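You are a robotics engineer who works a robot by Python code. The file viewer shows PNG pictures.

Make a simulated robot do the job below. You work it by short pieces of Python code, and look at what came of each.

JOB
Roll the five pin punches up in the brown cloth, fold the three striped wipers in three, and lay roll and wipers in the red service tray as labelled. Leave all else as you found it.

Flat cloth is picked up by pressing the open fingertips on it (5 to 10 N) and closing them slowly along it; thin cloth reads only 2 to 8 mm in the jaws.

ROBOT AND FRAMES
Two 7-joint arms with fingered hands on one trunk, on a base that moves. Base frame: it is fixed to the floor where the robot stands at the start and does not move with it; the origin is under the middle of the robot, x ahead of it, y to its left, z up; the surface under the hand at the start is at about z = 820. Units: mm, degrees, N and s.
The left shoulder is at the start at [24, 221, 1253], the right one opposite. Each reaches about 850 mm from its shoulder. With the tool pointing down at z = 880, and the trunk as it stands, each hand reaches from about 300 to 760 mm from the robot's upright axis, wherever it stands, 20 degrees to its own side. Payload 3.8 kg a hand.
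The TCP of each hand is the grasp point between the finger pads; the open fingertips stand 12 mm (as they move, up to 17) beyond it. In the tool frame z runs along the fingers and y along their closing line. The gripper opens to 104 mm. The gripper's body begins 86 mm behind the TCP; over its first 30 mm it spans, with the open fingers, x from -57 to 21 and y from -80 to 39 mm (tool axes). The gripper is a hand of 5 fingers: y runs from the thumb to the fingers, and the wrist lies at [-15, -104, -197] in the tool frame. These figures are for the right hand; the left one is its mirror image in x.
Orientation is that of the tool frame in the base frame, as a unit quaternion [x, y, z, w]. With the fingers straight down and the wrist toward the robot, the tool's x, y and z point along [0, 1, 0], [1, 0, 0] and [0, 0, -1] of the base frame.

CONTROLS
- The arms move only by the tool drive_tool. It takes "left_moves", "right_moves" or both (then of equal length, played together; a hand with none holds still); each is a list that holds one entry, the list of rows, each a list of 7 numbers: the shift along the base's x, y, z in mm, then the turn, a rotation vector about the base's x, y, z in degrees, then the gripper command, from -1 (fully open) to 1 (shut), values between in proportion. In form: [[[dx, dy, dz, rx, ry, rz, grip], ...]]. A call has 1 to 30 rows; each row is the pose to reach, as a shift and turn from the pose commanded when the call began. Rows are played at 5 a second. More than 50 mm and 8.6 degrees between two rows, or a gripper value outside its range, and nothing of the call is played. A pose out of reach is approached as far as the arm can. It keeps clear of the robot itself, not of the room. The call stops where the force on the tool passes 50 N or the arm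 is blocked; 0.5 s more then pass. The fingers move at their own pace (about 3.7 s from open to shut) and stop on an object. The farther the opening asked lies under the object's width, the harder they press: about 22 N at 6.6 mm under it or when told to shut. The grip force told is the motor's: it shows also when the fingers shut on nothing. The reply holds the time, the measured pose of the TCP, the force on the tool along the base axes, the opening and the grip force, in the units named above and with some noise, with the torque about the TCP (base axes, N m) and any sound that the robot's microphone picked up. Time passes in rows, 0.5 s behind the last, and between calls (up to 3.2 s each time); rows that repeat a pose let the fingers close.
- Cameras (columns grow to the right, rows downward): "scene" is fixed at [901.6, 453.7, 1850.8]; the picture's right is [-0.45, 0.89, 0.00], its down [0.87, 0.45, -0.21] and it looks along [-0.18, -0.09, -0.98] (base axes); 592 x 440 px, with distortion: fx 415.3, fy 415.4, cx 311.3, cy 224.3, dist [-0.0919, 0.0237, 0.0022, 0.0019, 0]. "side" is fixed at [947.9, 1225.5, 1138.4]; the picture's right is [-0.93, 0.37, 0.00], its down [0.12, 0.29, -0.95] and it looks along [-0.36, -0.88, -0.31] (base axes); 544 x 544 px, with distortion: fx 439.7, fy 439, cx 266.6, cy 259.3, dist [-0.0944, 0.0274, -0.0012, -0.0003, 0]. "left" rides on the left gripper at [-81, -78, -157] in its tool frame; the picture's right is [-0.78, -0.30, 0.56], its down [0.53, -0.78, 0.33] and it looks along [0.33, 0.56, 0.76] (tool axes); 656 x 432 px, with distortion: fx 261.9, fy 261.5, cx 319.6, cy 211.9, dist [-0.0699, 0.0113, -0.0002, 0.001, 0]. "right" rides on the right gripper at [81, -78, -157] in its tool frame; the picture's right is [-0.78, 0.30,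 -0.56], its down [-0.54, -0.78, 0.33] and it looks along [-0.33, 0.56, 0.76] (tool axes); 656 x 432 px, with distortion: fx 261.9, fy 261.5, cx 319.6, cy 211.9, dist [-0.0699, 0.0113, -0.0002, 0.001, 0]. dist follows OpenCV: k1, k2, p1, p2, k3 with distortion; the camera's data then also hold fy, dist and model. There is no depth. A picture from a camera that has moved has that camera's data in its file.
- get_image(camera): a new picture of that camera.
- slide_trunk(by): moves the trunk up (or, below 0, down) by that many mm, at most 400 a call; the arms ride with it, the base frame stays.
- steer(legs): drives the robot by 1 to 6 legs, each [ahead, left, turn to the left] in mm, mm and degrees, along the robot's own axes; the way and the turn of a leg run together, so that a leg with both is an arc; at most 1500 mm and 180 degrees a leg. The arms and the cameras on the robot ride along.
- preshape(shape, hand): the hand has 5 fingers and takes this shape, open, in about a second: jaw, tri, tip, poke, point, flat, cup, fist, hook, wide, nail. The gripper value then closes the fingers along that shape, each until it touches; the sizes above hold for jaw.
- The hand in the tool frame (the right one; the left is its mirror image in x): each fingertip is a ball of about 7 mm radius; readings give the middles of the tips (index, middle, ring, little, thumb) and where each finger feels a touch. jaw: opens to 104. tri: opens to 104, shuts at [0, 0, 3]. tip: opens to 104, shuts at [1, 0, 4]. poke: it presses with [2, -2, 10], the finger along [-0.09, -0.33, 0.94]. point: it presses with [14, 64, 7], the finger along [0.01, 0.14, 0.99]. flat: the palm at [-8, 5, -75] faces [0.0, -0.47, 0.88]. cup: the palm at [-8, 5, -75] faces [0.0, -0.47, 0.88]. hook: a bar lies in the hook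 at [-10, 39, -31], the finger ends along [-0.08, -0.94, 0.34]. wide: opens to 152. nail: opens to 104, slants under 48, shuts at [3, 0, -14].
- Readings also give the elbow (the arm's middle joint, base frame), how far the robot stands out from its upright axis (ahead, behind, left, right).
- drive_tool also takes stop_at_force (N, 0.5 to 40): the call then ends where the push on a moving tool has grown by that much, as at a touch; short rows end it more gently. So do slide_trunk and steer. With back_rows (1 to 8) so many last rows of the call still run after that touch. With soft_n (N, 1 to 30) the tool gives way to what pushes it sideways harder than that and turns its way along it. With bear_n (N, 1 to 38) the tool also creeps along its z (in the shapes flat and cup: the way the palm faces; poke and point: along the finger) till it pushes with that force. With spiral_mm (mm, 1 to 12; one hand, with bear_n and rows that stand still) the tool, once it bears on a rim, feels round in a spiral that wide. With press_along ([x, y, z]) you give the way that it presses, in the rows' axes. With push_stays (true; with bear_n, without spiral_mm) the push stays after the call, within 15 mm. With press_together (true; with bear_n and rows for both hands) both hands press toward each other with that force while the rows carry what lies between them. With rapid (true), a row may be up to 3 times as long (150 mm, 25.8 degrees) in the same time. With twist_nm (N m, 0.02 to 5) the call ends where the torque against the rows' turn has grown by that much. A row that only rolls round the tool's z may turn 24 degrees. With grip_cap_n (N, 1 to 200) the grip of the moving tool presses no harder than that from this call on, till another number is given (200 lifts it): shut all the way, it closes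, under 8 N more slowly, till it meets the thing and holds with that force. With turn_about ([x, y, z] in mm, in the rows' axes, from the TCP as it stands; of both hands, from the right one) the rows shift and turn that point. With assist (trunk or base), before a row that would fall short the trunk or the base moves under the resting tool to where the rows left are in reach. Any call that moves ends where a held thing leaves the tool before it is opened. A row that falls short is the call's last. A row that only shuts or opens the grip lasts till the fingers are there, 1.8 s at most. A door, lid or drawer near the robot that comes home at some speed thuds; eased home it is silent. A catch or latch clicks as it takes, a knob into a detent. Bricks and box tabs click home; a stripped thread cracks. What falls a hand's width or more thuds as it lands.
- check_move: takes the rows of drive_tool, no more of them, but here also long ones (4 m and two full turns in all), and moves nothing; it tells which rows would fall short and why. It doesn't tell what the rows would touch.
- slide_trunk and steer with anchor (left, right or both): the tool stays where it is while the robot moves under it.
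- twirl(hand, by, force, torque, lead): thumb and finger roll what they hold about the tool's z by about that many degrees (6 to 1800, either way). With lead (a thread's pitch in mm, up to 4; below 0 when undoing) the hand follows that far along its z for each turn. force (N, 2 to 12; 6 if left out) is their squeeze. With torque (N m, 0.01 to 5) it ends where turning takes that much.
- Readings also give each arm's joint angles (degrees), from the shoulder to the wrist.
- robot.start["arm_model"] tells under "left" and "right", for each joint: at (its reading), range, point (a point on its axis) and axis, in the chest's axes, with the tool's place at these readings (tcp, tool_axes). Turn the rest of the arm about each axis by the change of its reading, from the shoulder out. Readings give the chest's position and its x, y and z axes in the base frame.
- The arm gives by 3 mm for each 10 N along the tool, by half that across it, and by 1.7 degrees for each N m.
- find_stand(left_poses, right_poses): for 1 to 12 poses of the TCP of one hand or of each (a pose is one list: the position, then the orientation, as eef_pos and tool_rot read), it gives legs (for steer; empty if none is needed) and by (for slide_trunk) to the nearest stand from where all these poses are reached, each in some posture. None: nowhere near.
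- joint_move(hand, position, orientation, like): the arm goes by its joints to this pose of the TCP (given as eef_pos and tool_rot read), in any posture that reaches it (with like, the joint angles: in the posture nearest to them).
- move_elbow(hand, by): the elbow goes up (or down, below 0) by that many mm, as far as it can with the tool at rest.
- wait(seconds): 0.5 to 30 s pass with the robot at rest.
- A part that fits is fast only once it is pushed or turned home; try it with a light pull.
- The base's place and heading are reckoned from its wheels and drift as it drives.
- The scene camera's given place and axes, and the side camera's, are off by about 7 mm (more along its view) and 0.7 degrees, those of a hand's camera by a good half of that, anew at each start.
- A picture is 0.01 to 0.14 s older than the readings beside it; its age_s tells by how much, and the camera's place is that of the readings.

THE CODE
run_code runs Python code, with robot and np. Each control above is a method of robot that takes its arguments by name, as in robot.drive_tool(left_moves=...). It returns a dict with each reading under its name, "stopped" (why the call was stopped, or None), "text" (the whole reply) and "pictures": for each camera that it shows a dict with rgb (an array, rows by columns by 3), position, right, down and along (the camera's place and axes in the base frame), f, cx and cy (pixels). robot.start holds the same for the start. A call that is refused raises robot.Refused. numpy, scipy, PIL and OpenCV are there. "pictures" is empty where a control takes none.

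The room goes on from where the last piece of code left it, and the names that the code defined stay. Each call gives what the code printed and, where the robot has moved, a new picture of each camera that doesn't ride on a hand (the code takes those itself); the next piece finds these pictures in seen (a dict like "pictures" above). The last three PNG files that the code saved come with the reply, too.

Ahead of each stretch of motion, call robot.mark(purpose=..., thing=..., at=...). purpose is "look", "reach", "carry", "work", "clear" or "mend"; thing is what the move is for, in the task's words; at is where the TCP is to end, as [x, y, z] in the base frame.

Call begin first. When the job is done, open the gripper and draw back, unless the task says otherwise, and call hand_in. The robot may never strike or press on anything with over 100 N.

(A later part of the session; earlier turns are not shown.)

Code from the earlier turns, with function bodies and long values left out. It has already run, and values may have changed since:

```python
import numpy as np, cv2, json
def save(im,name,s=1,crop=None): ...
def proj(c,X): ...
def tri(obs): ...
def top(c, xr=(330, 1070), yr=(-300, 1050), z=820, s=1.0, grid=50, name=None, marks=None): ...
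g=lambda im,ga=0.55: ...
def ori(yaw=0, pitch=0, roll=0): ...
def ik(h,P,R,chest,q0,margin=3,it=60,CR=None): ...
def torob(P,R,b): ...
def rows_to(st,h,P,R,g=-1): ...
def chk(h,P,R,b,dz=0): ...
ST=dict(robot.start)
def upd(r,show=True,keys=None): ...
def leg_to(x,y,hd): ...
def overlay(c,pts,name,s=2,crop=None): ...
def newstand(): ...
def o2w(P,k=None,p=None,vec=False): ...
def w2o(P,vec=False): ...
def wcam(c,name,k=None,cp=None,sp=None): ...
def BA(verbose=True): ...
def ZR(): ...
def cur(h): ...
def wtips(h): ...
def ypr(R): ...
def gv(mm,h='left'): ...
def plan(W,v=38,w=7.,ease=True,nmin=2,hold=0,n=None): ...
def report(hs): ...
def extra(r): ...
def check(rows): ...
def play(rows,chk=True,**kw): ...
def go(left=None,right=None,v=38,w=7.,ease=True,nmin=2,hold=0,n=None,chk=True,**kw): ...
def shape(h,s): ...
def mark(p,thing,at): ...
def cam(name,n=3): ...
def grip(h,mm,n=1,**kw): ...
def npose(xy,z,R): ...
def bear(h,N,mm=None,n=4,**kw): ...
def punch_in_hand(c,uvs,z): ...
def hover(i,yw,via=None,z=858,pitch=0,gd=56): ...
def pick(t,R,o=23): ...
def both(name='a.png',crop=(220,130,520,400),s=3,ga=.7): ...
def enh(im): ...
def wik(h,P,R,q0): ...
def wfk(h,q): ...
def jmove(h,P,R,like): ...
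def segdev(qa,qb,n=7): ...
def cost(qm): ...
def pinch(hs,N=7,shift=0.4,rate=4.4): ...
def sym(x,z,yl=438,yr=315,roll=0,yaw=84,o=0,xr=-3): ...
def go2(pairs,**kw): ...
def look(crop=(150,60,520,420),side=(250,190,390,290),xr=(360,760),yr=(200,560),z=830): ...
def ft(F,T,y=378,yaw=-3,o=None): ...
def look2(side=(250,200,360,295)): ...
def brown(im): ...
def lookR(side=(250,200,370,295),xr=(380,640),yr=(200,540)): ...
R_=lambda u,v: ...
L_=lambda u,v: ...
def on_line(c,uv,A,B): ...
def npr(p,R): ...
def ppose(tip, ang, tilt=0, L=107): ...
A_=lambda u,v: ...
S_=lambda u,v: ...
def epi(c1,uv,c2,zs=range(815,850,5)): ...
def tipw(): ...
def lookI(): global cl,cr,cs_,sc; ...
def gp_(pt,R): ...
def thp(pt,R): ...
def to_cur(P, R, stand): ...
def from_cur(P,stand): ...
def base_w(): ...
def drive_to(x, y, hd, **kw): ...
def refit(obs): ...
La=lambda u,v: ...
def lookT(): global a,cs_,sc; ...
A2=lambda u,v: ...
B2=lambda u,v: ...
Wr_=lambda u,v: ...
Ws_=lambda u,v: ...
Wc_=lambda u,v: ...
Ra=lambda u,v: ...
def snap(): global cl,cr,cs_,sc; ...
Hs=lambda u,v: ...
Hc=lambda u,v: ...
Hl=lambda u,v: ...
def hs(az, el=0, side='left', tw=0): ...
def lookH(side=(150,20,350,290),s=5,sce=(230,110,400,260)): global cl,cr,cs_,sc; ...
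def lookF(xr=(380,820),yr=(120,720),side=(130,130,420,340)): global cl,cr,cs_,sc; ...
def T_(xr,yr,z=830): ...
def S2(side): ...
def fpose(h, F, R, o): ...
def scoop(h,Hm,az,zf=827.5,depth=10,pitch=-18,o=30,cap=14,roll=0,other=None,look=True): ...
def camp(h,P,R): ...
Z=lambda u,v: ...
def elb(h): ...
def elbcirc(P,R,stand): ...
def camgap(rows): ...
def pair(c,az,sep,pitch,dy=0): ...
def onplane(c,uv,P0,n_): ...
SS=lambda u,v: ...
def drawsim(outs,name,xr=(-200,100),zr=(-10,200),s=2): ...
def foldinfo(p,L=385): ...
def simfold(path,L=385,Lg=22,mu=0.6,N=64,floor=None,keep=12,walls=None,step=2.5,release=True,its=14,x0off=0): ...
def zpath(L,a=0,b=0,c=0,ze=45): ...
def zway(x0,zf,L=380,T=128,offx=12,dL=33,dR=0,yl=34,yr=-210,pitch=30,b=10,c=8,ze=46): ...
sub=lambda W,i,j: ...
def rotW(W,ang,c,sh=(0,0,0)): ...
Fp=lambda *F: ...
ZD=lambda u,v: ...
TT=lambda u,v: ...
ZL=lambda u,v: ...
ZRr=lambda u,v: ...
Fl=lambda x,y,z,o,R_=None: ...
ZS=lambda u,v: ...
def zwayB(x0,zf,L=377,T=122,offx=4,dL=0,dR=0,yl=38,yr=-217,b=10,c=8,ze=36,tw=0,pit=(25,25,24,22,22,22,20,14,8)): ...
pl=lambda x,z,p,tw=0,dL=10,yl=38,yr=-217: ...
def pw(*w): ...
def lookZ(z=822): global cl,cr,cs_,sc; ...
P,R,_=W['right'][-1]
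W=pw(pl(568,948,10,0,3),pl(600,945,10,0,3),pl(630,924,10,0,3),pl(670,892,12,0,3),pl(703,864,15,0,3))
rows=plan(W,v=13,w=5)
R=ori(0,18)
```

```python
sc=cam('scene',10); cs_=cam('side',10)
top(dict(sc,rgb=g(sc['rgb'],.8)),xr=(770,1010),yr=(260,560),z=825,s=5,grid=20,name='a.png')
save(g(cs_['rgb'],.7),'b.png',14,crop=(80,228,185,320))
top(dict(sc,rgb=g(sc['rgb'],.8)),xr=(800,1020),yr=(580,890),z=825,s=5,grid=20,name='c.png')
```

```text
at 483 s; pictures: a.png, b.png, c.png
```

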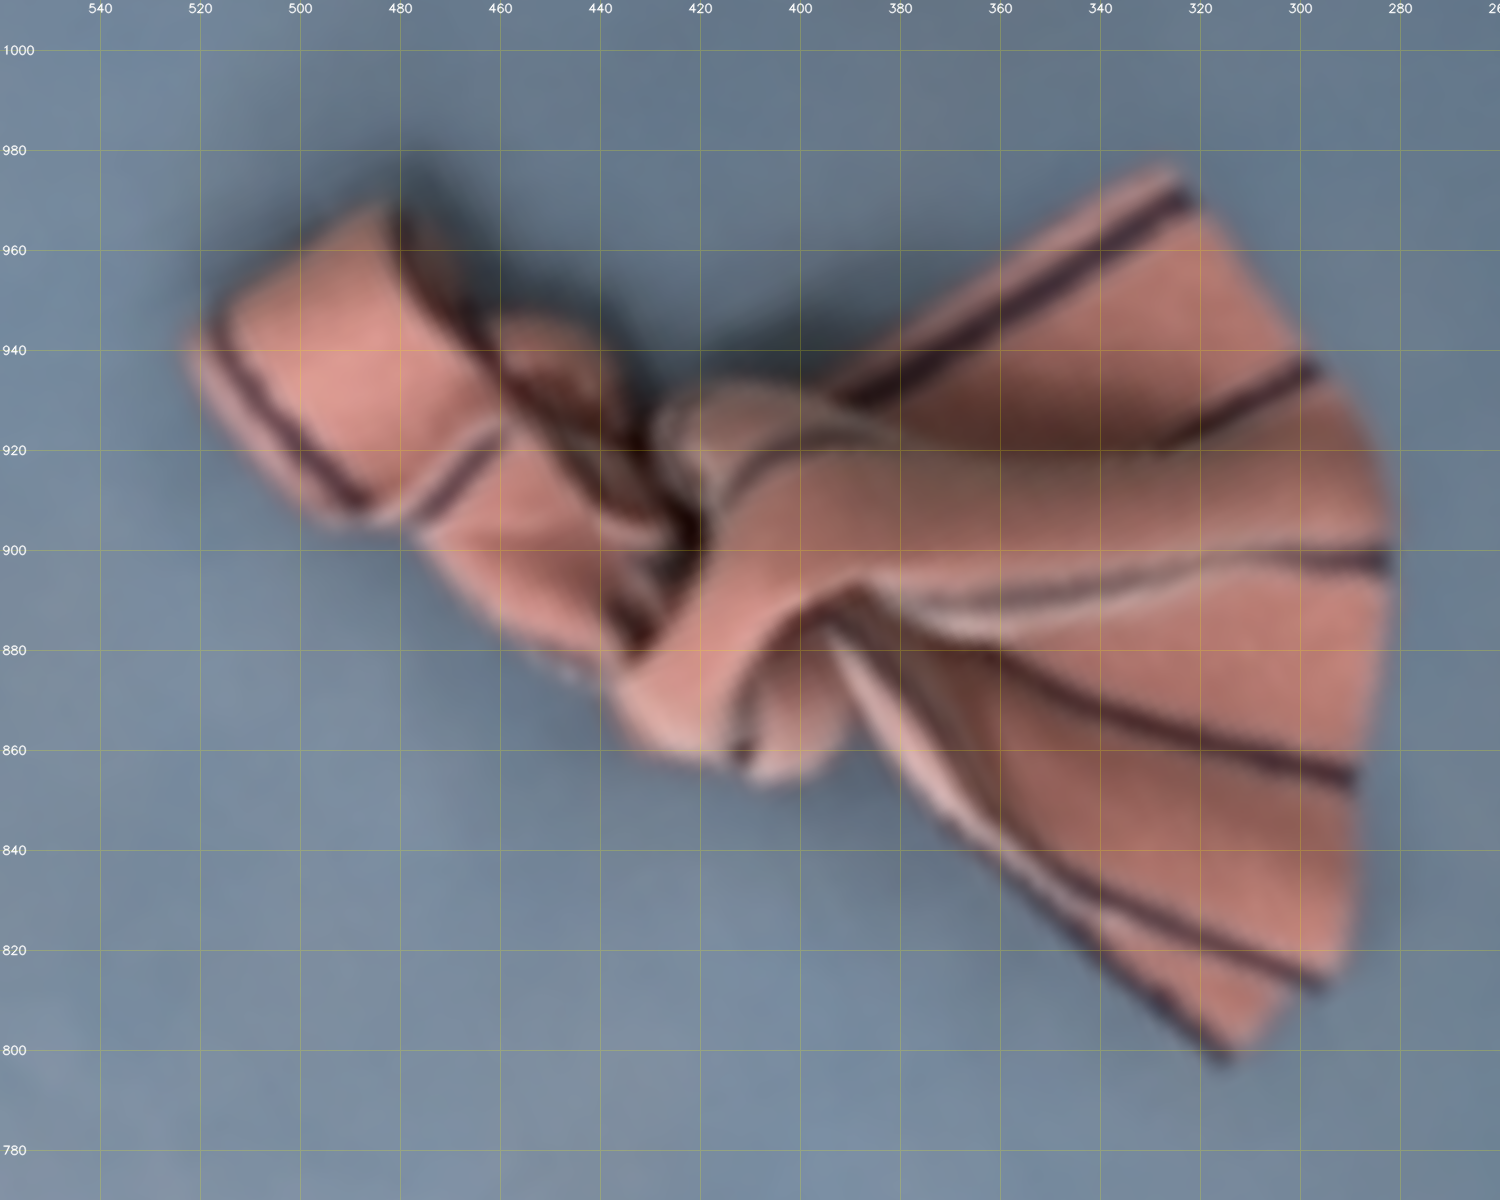

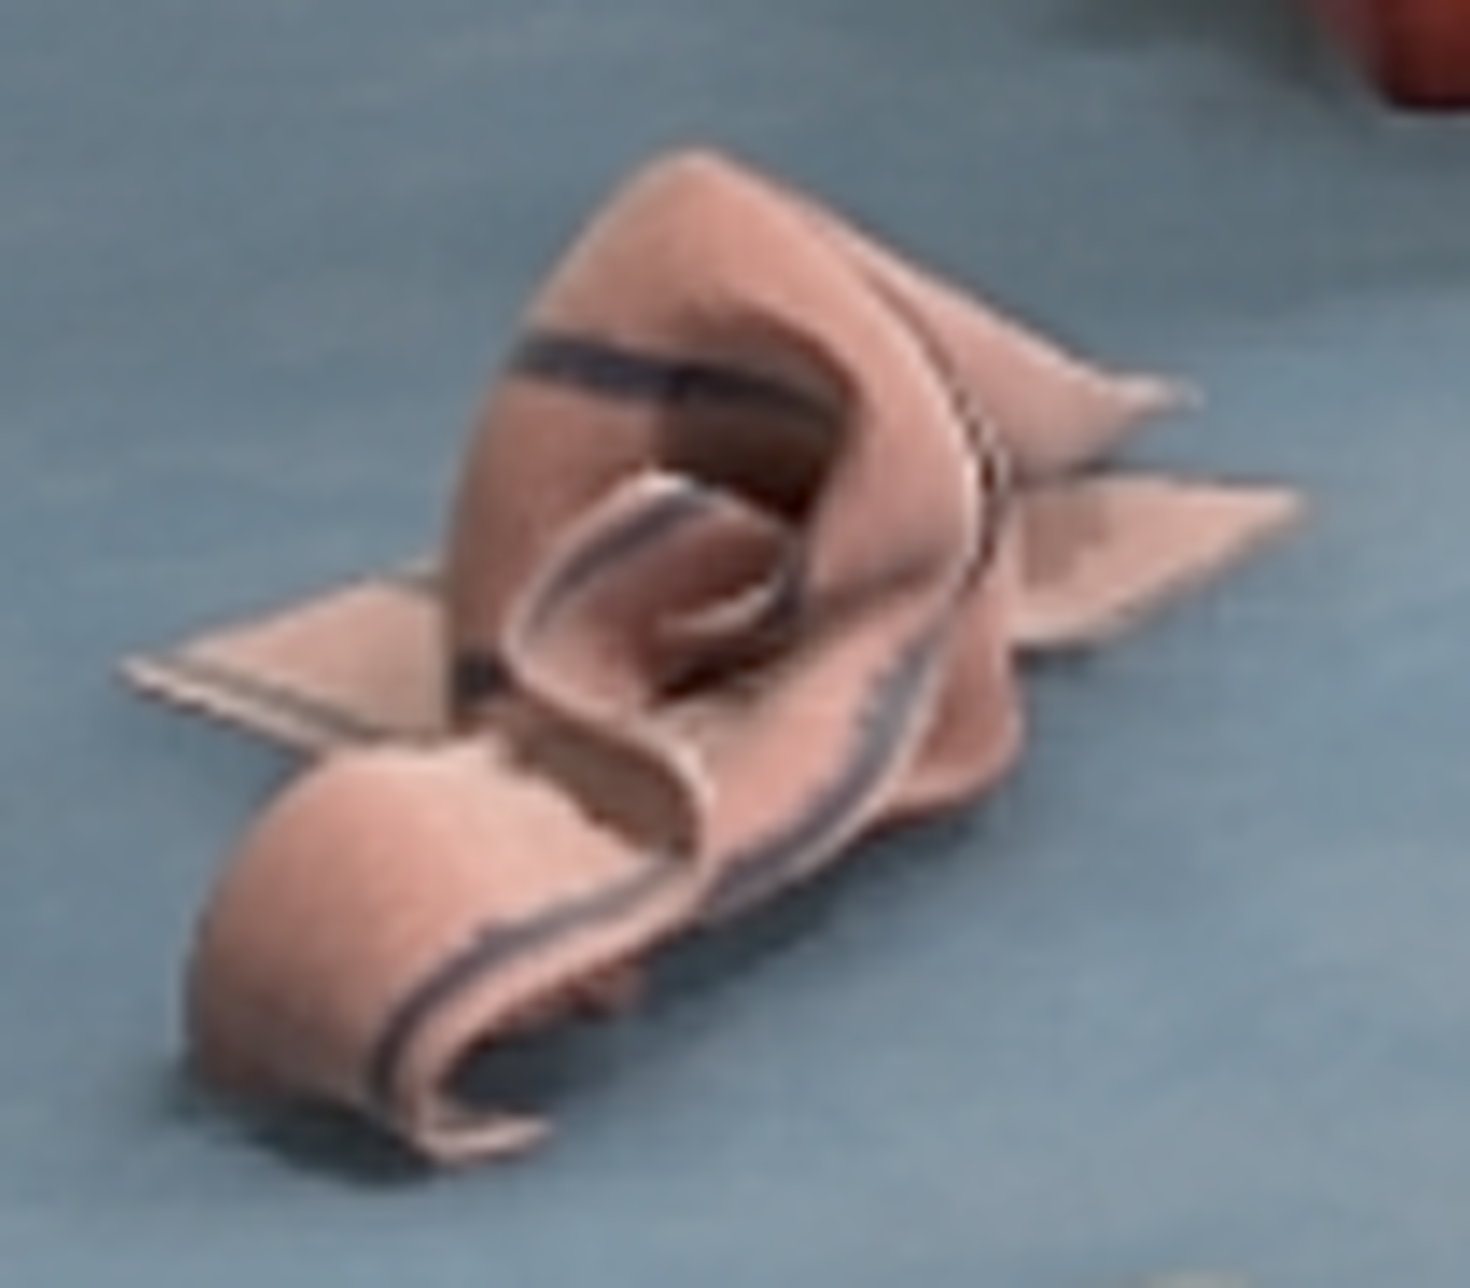

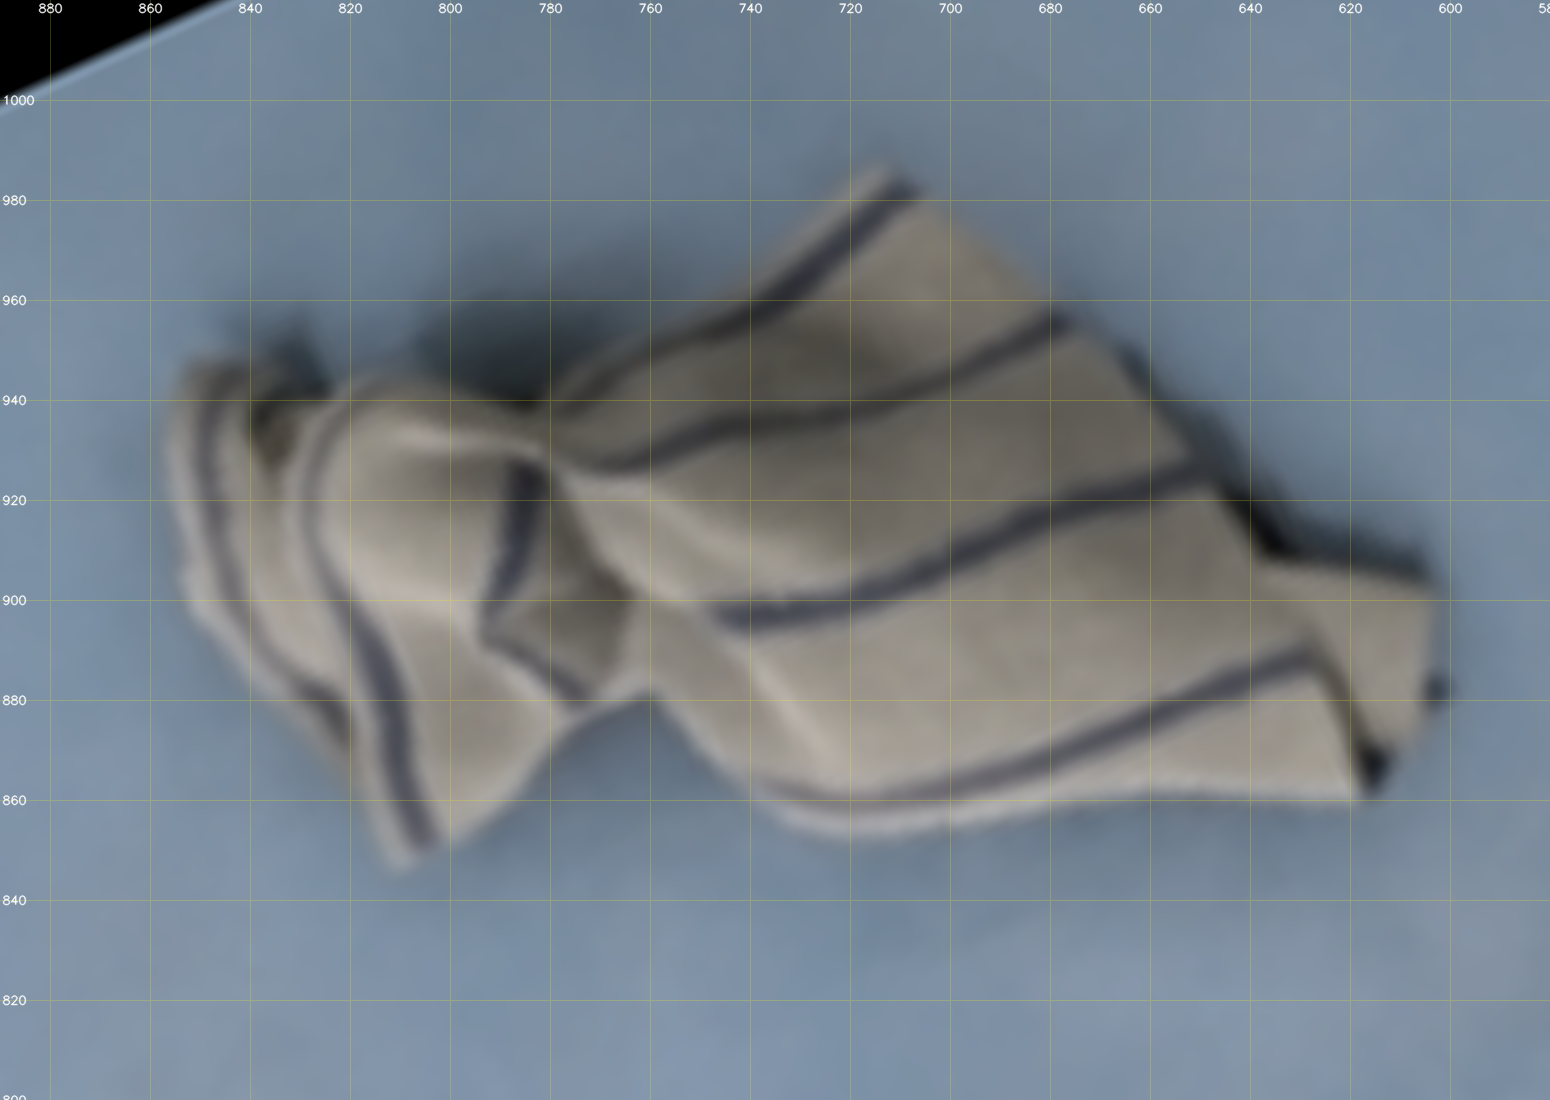

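```python
print(tri([(sc,proj(sc,[812,295,825])),(cs_,(80+1200.5/14-.5,228+395.5/14-.5))]),tri([(sc,proj(sc,[796.5,313.5,825])),(cs_,(80+1308.5/14-.5,228+500.5/14-.5))]))
W={'left':[([735,130,950],ori(12,10),None),([793,310,895],ori(40,0),26)],'right':[([690,-205,965],ori(0,10),None),([630,-150,1010],ori(-10,0),30)]}
rows=plan(W); print(check(rows),camgap(rows)[0].min())
mark('reach','pink wiper corner',[800,317,826])
play(rows)
cl=cam('left',4); t=wtips('left')
overlay(dict(cl,rgb=g(cl['rgb'],.75)),{'i':t[0],'m':t[1],'t':t[4],'N':np.array([795.8,313.4,818]),'F':np.array([978,326.5,818])},'a.png',4,crop=(260,40,656,340))
cs_=cam('side',4); save(g(cs_['rgb'],.7),'c.png',10,crop=(90,200,220,310))
```

```text
(array([812.3, 296.1, 831.7]), [array([ 0.1, -0.1]), array([-0.1,  0. ])]) (array([797.3, 312.3, 817.8]), [array([-0.3,  0.5]), array([ 0.7, -0.1])])
every row is in reach 118.0
  > left joints allow a turn about the tool's z of: [70.0, -100.0]
  > right joints allow a turn about the tool's z of: [100.0, -70.0]
left W [793.1 310.7 894.5] ypr [39.9 -0.1  0.3] F [-0.2, 0.0, 0.3] open 26.6 gf 0.1 q [97, 67, -122, 98, 52, -77, 119] elb [ 552.  514. 1245.]
right W [ 629.7 -150.8 1010.1] ypr [-10.3  -0.    0.2] F [0.6, -0.7, 0.4] open 29.2 gf 0.0 q [86, 27, -87, 82, 63, -58, 37] elb [ 213. -232. 1217.]
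at 485 s; pictures: scene, side, a.png, c.png
```

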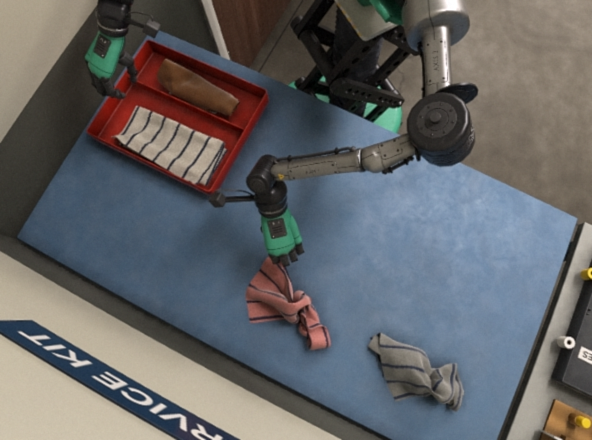

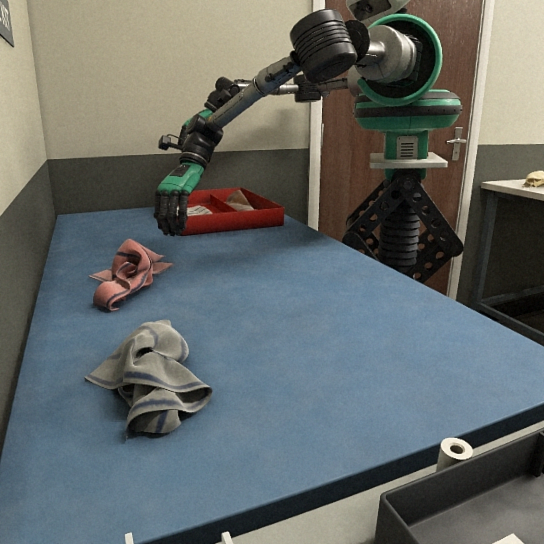

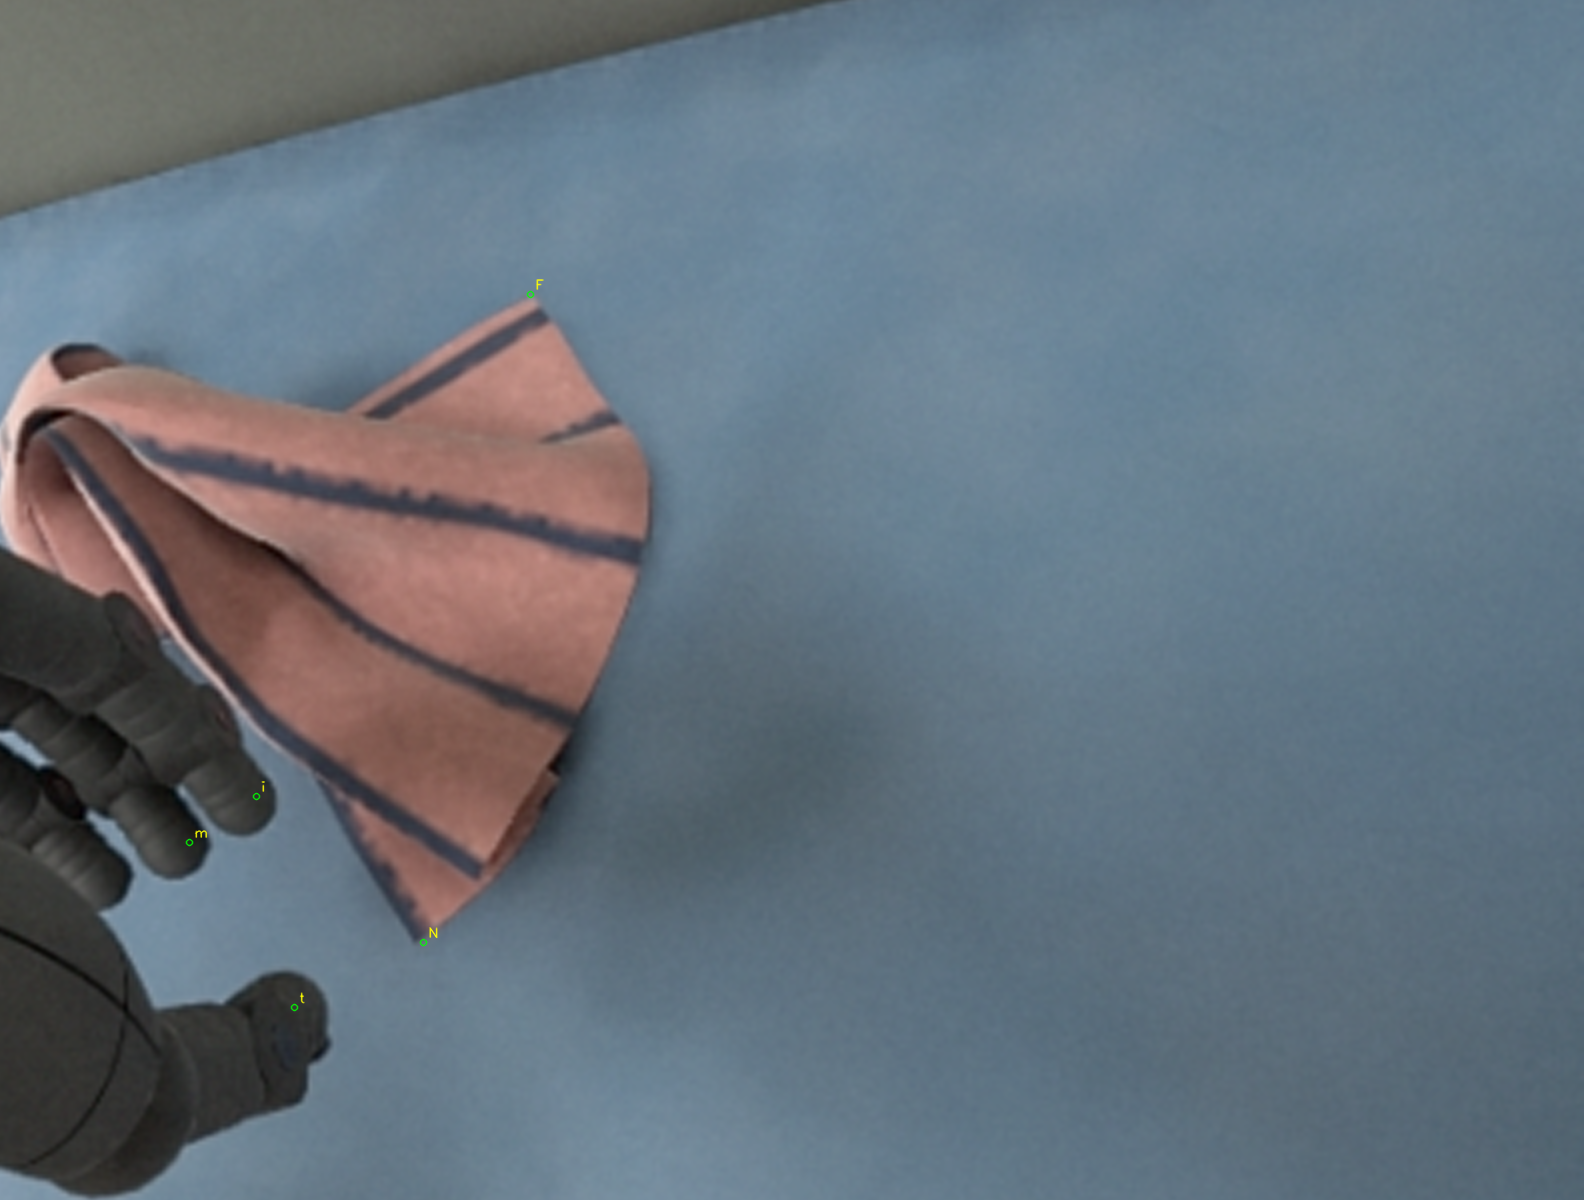

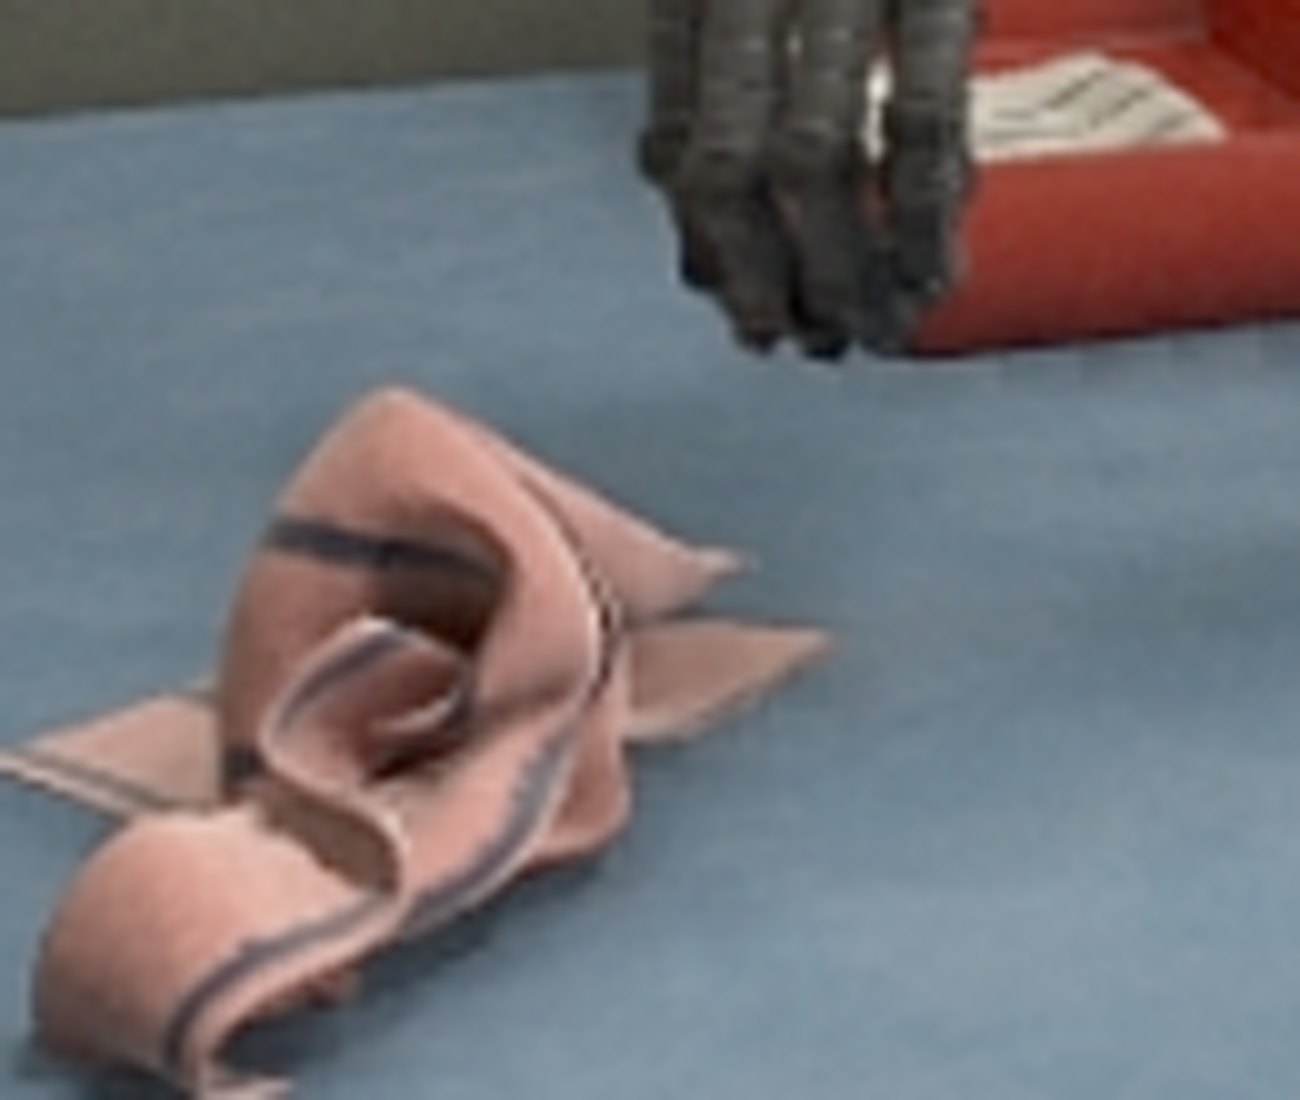

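```python
az=53; R=ori(az,0); o=28
I=np.array([815.5,322.0,0]); P=I-R.apply([-6.2,7+o/2,0]); P[2]=0; print(P)
mark('reach','pink wiper corner',[*P[:2],826])
go(left=[([P[0]-2,P[1],850],R,o),([P[0],P[1],829.5],R,o)],v=16)
cl=cam('left',1); b0=cl['rgb'].copy()
pinch({'left':(P[:2],R,o,827)},N=6,shift=-0.2,rate=4)
cl=cam('left',1)
save(np.hstack([g(b0,.7)[170:380,230:450],g(cl['rgb'],.7)[170:380,230:450]]),'a.png',4)
cs_=cam('side',4); save(g(cs_['rgb'],.7),'c.png',16,crop=(130,230,210,290))
```

```text
[797.9 309.    0. ]
  > left joints allow a turn about the tool's z of: [90.0, -80.0]
left W [798.5 308.1 829.2] ypr [53.2  0.1 -0.3] F [-0.1, 0.3, 0.3] open 28.1 gf 0.0 q [86, 57, -120, 84, 56, -76, 131] elb [ 570.  467. 1215.]
  > left_mean force: [0.07, 0.42, 6.3]
  > right_mean force: [0.6, -0.72, 0.45]
  > left joints allow a turn about the tool's z of: [80.0, -70.0]
left W [798.5 309.5 826.4] ypr [53.3  0.3  0.1] F [-0.6, 0.8, 6.5] open 27.4 gf 0.1 q [86, 56, -119, 83, 56, -76, 131] elb [ 570.  465. 1213.]
[815.4 321.9 822.4 802.1 333.  822.  785.  291.6 823.4]
  > left joints allow a turn about the tool's z of: [90.0, -80.0]
  > stopped in row 7 (left hand): the held thing left the tool; the commanded pose is now the measured one
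STOPPED stopped in row 7 (left hand): the held thing left the tool; the commanded pose is now the measured one
left W [796.2 306.3 825.4] ypr [53.3  0.1  0.1] F [-0.2, -0.3, 2.3] open 6.8 gf 22.8 q [86, 56, -119, 84, 56, -76, 132] elb [ 571.  464. 1213.]
left [[-5.8, 8.7, 2.5], [10.6, 5.2, 1.4], [28.0, 5.4, 0.3], [41.8, 8.4, -12.3], [0.4, 2.5, -1.7]]
at 491 s; pictures: scene, side, a.png, c.png
```

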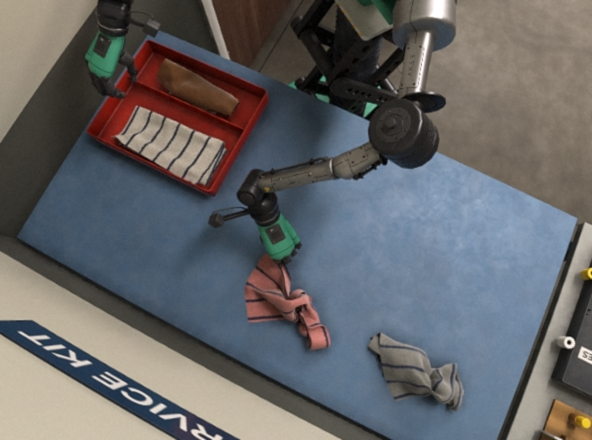

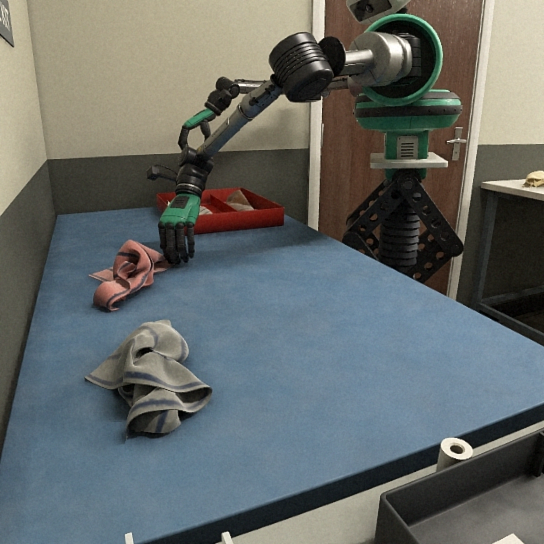

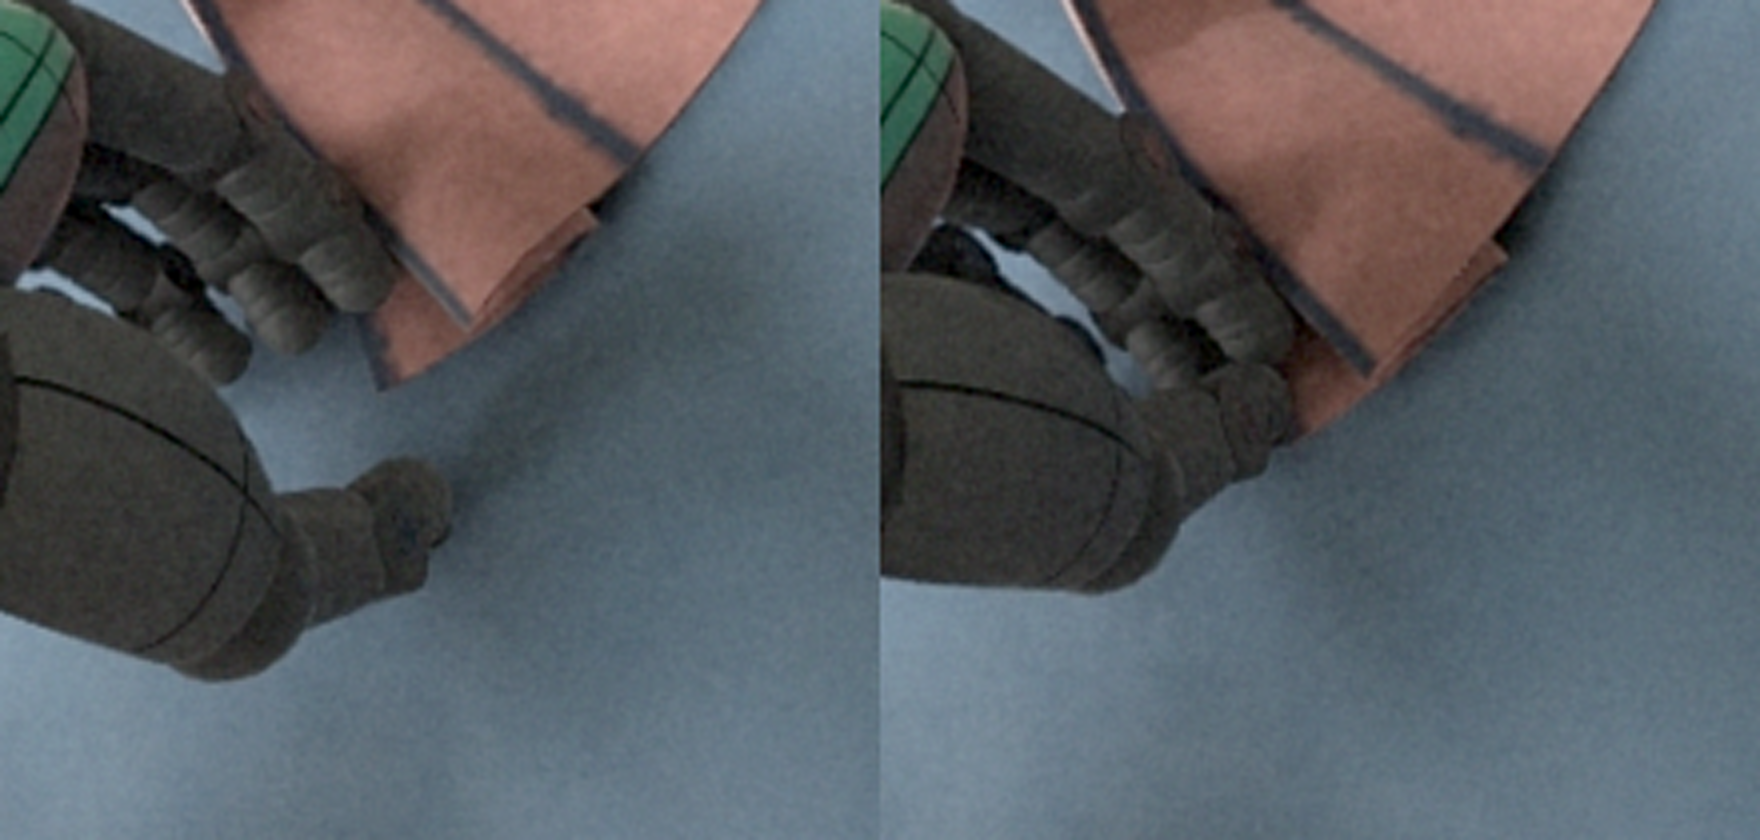

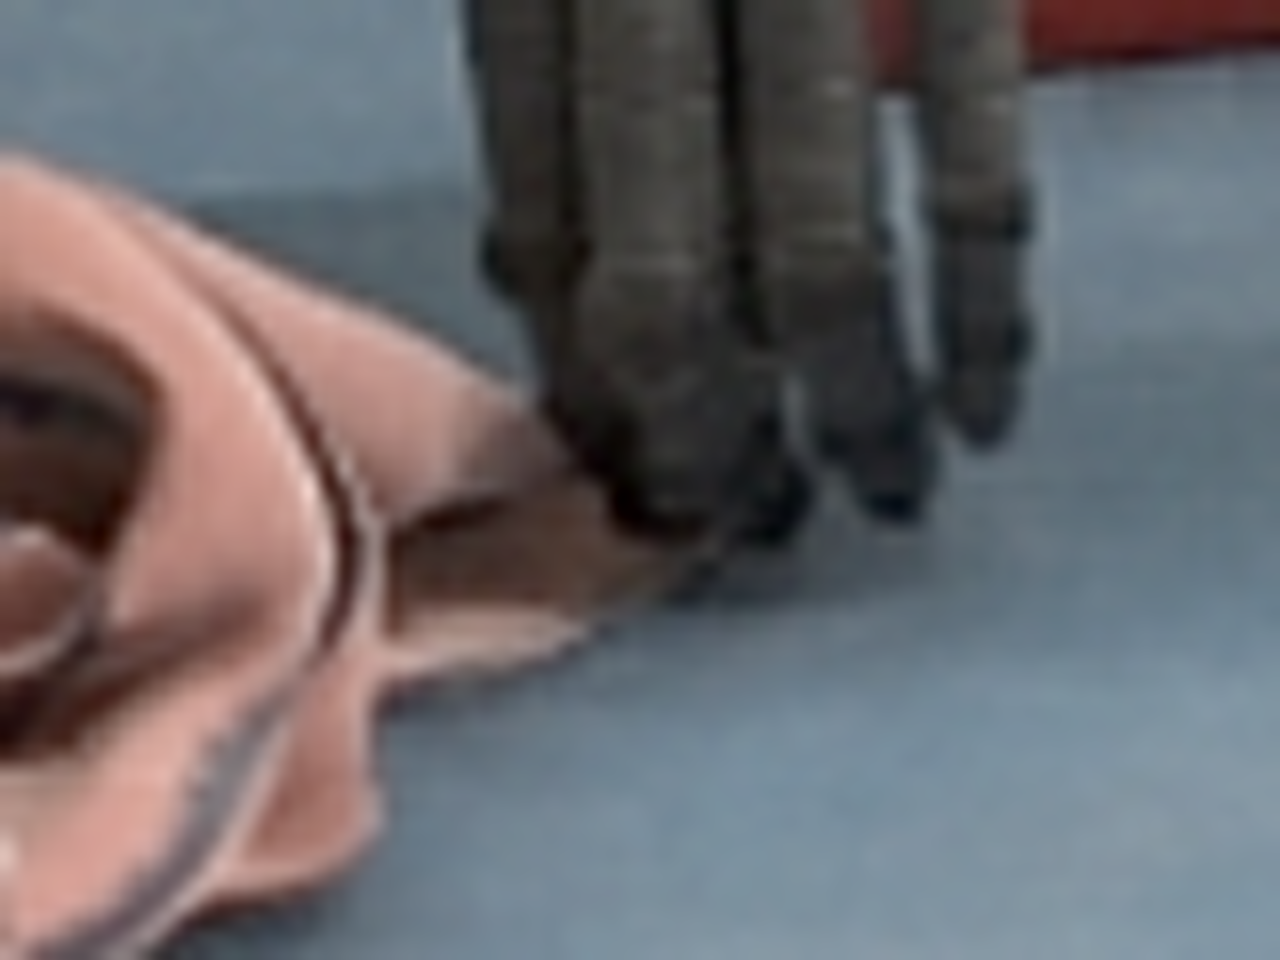

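```python
import inspect
print(cur('left'), cur('right'))
```

```text
(array([796.2, 306.3, 825.4]), Rotation.from_matrix(array([[-0.8,  0.6, -0. ],
                            [ 0.6,  0.8,  0. ],
                            [ 0. ,  0. , -1. ]]))) (array([ 629.5, -150.8, 1010.2]), Rotation.from_matrix(array([[ 0.2,  1. ,  0. ],
                            [ 1. , -0.2,  0. ],
                            [ 0. , -0. , -1. ]])))
at 491 s; pictures: none, as the robot has not moved
```

```python
lookF(xr=(700,1060),yr=(220,600),side=(130,130,420,340))
print(wtips('left')); print(ST['left_fingertips']); print({k:v for k,v in ST.items() if 'left' in k})
```

```text
[[806.  309.8 822.9]
 [790.8 316.8 824. ]
 [776.9 327.4 825.2]
 [767.7 338.  837.8]
 [797.3 308.5 827.1]]
[[-5.8, 8.7, 2.5], [10.6, 5.2, 1.4], [28.0, 5.4, 0.3], [41.8, 8.4, -12.3], [0.4, 2.5, -1.7]]
{'left_eef_pos': [792.8, 316.5, 825.4], 'left_tool_rot': [0.306, 0.952, 0.001, -0.001], 'left_wrist_force': [-0.2, -0.3, 2.3], 'left_ft_torque': [-0.02, -0.09, -0.01], 'left_opening': 6.8, 'left_grasp_force': 22.8, 'left_shape': 'jaw', 'left_fingertips': [[-5.8, 8.7, 2.5], [10.6, 5.2, 1.4], [28.0, 5.4, 0.3], [41.8, 8.4, -12.3], [0.4, 2.5, -1.7]], 'left_joint angles': [85.6, 56.0, -119.2, 83.6, 56.1, -76.3, 131.5], 'left_elbow': [571.1, 464.1, 1213.0], 'trunk travel left (down, up)': [-323.0, 134.0], "left joints allow a turn about the tool's z of": [90.0, -80.0], 'left_touch': [None, None, [31.0, 43.5, -11.1], None, None], 'stopped in row 5 (left hand)': "the force on the tool changed by as much as was asked; the commanded pose now lies on the row's line, as far along as the tool got", 'left_mean force': [0.07, 0.42, 6.3], 'stopped in row 4 (left hand)': 'the held thing left the tool; the commanded pose is now the measured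 one', 'stopped in row 9 (left hand)': 'the held thing left the tool; the commanded pose is now the measured one', 'stopped in row 7 (left hand)': 'the held thing left the tool; the commanded pose is now the measured one'}
at 491 s; pictures: a.png, b.png, c.png
```

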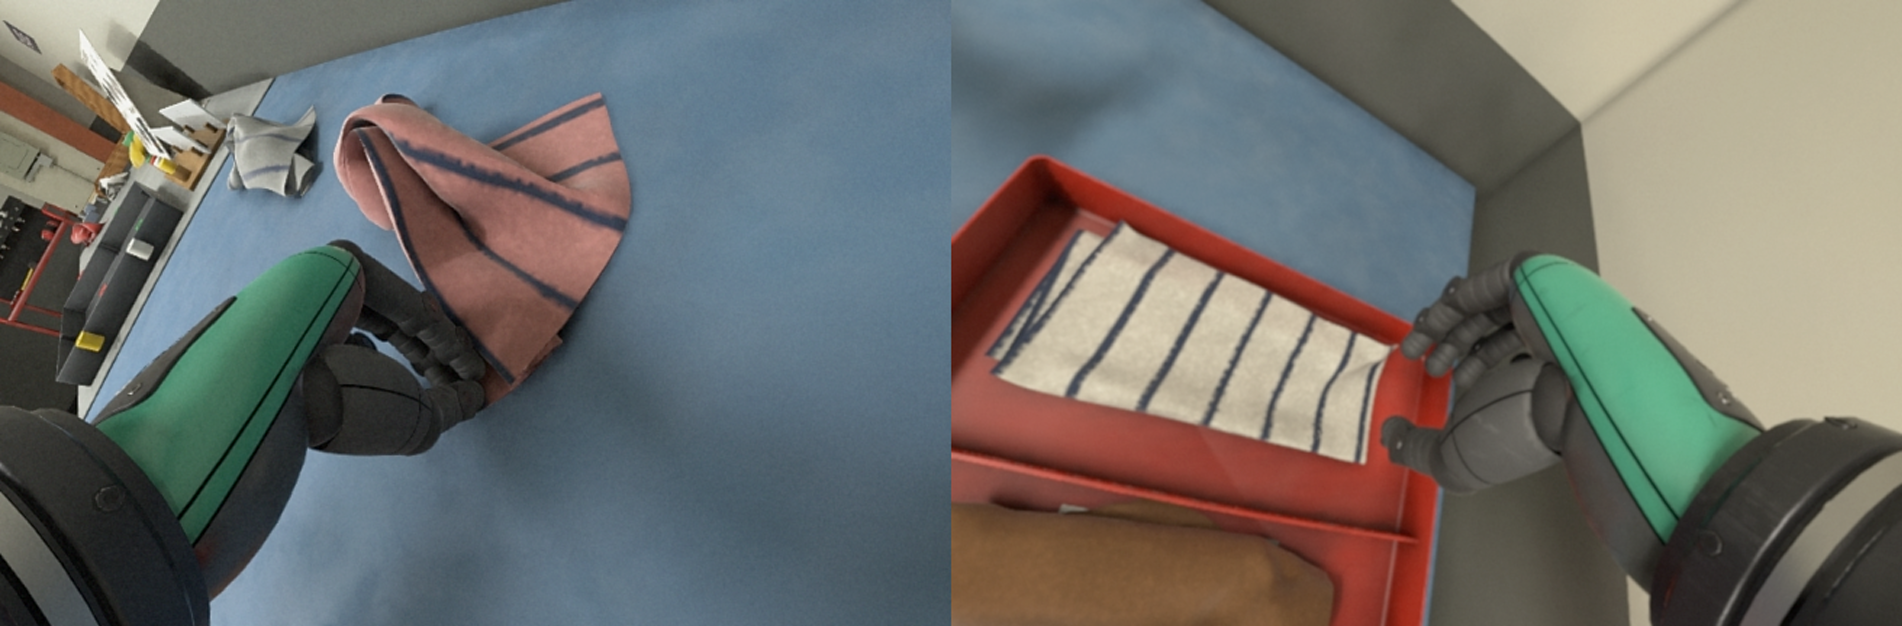

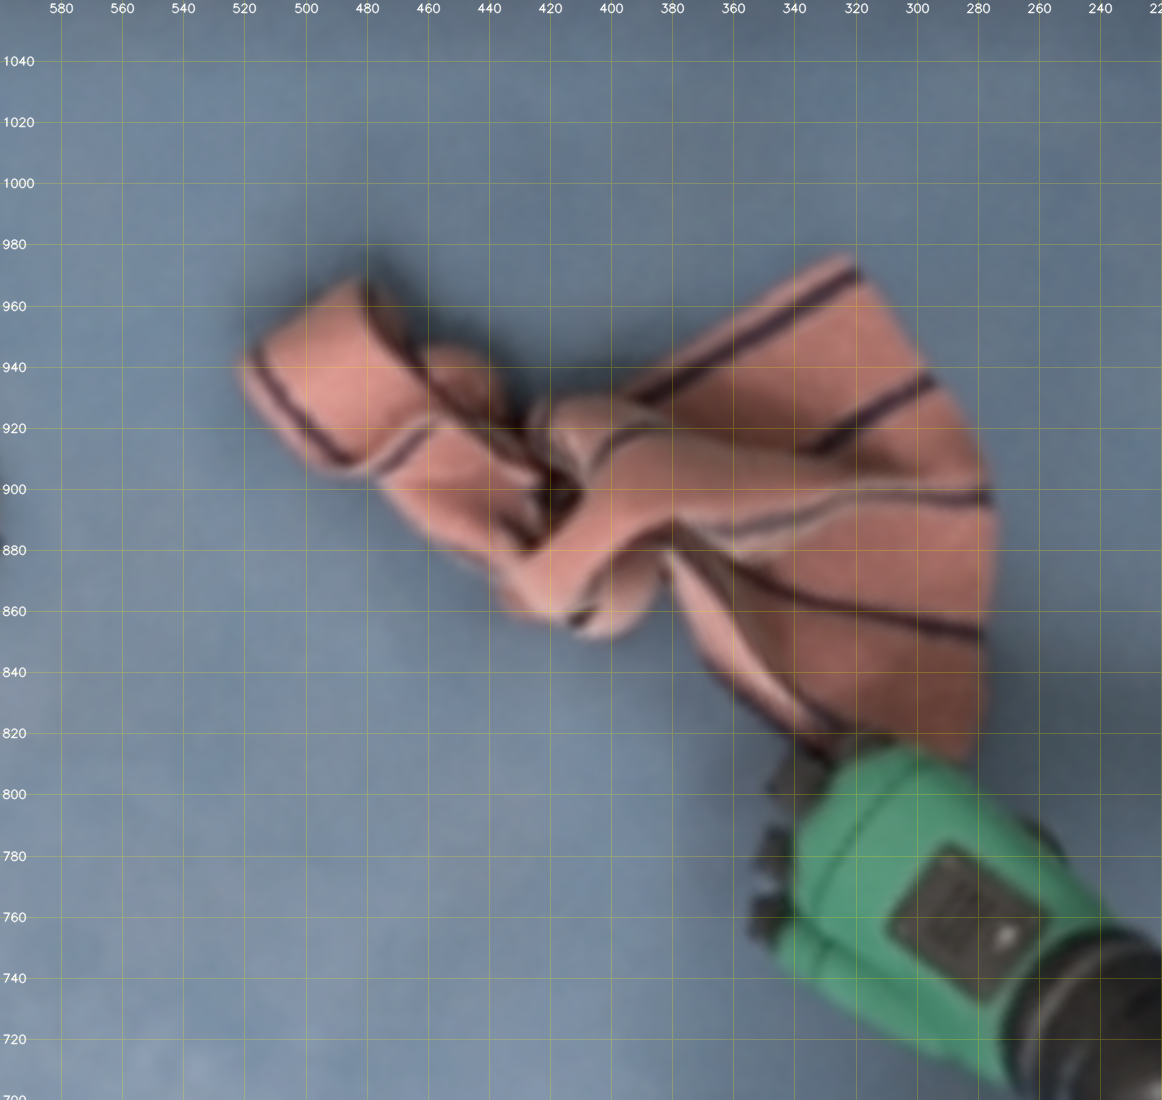

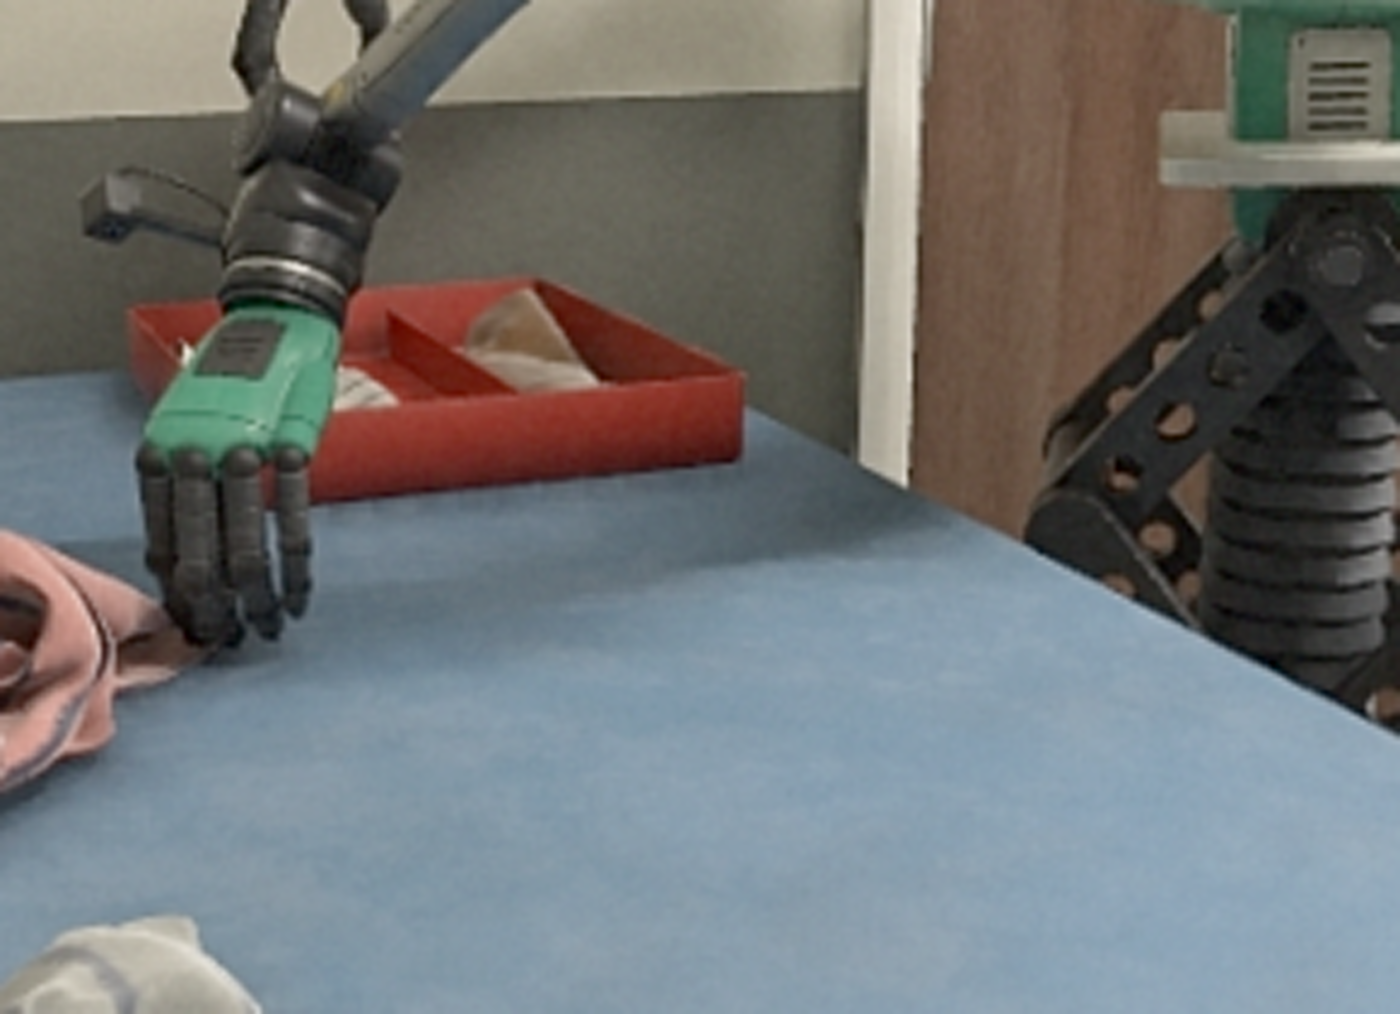

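```python
cl=cam('left',4)
save(g(cl['rgb'],.65),'a.png',9,crop=(280,190,430,320))
print(np.round(proj(cl,wtips('left')),1))
```

```text
[[329.2 251.6]
 [312.5 265.8]
 [294.1 275.7]
 [269.1 277.6]
 [322.  261.8]]
at 491 s; pictures: a.png
```

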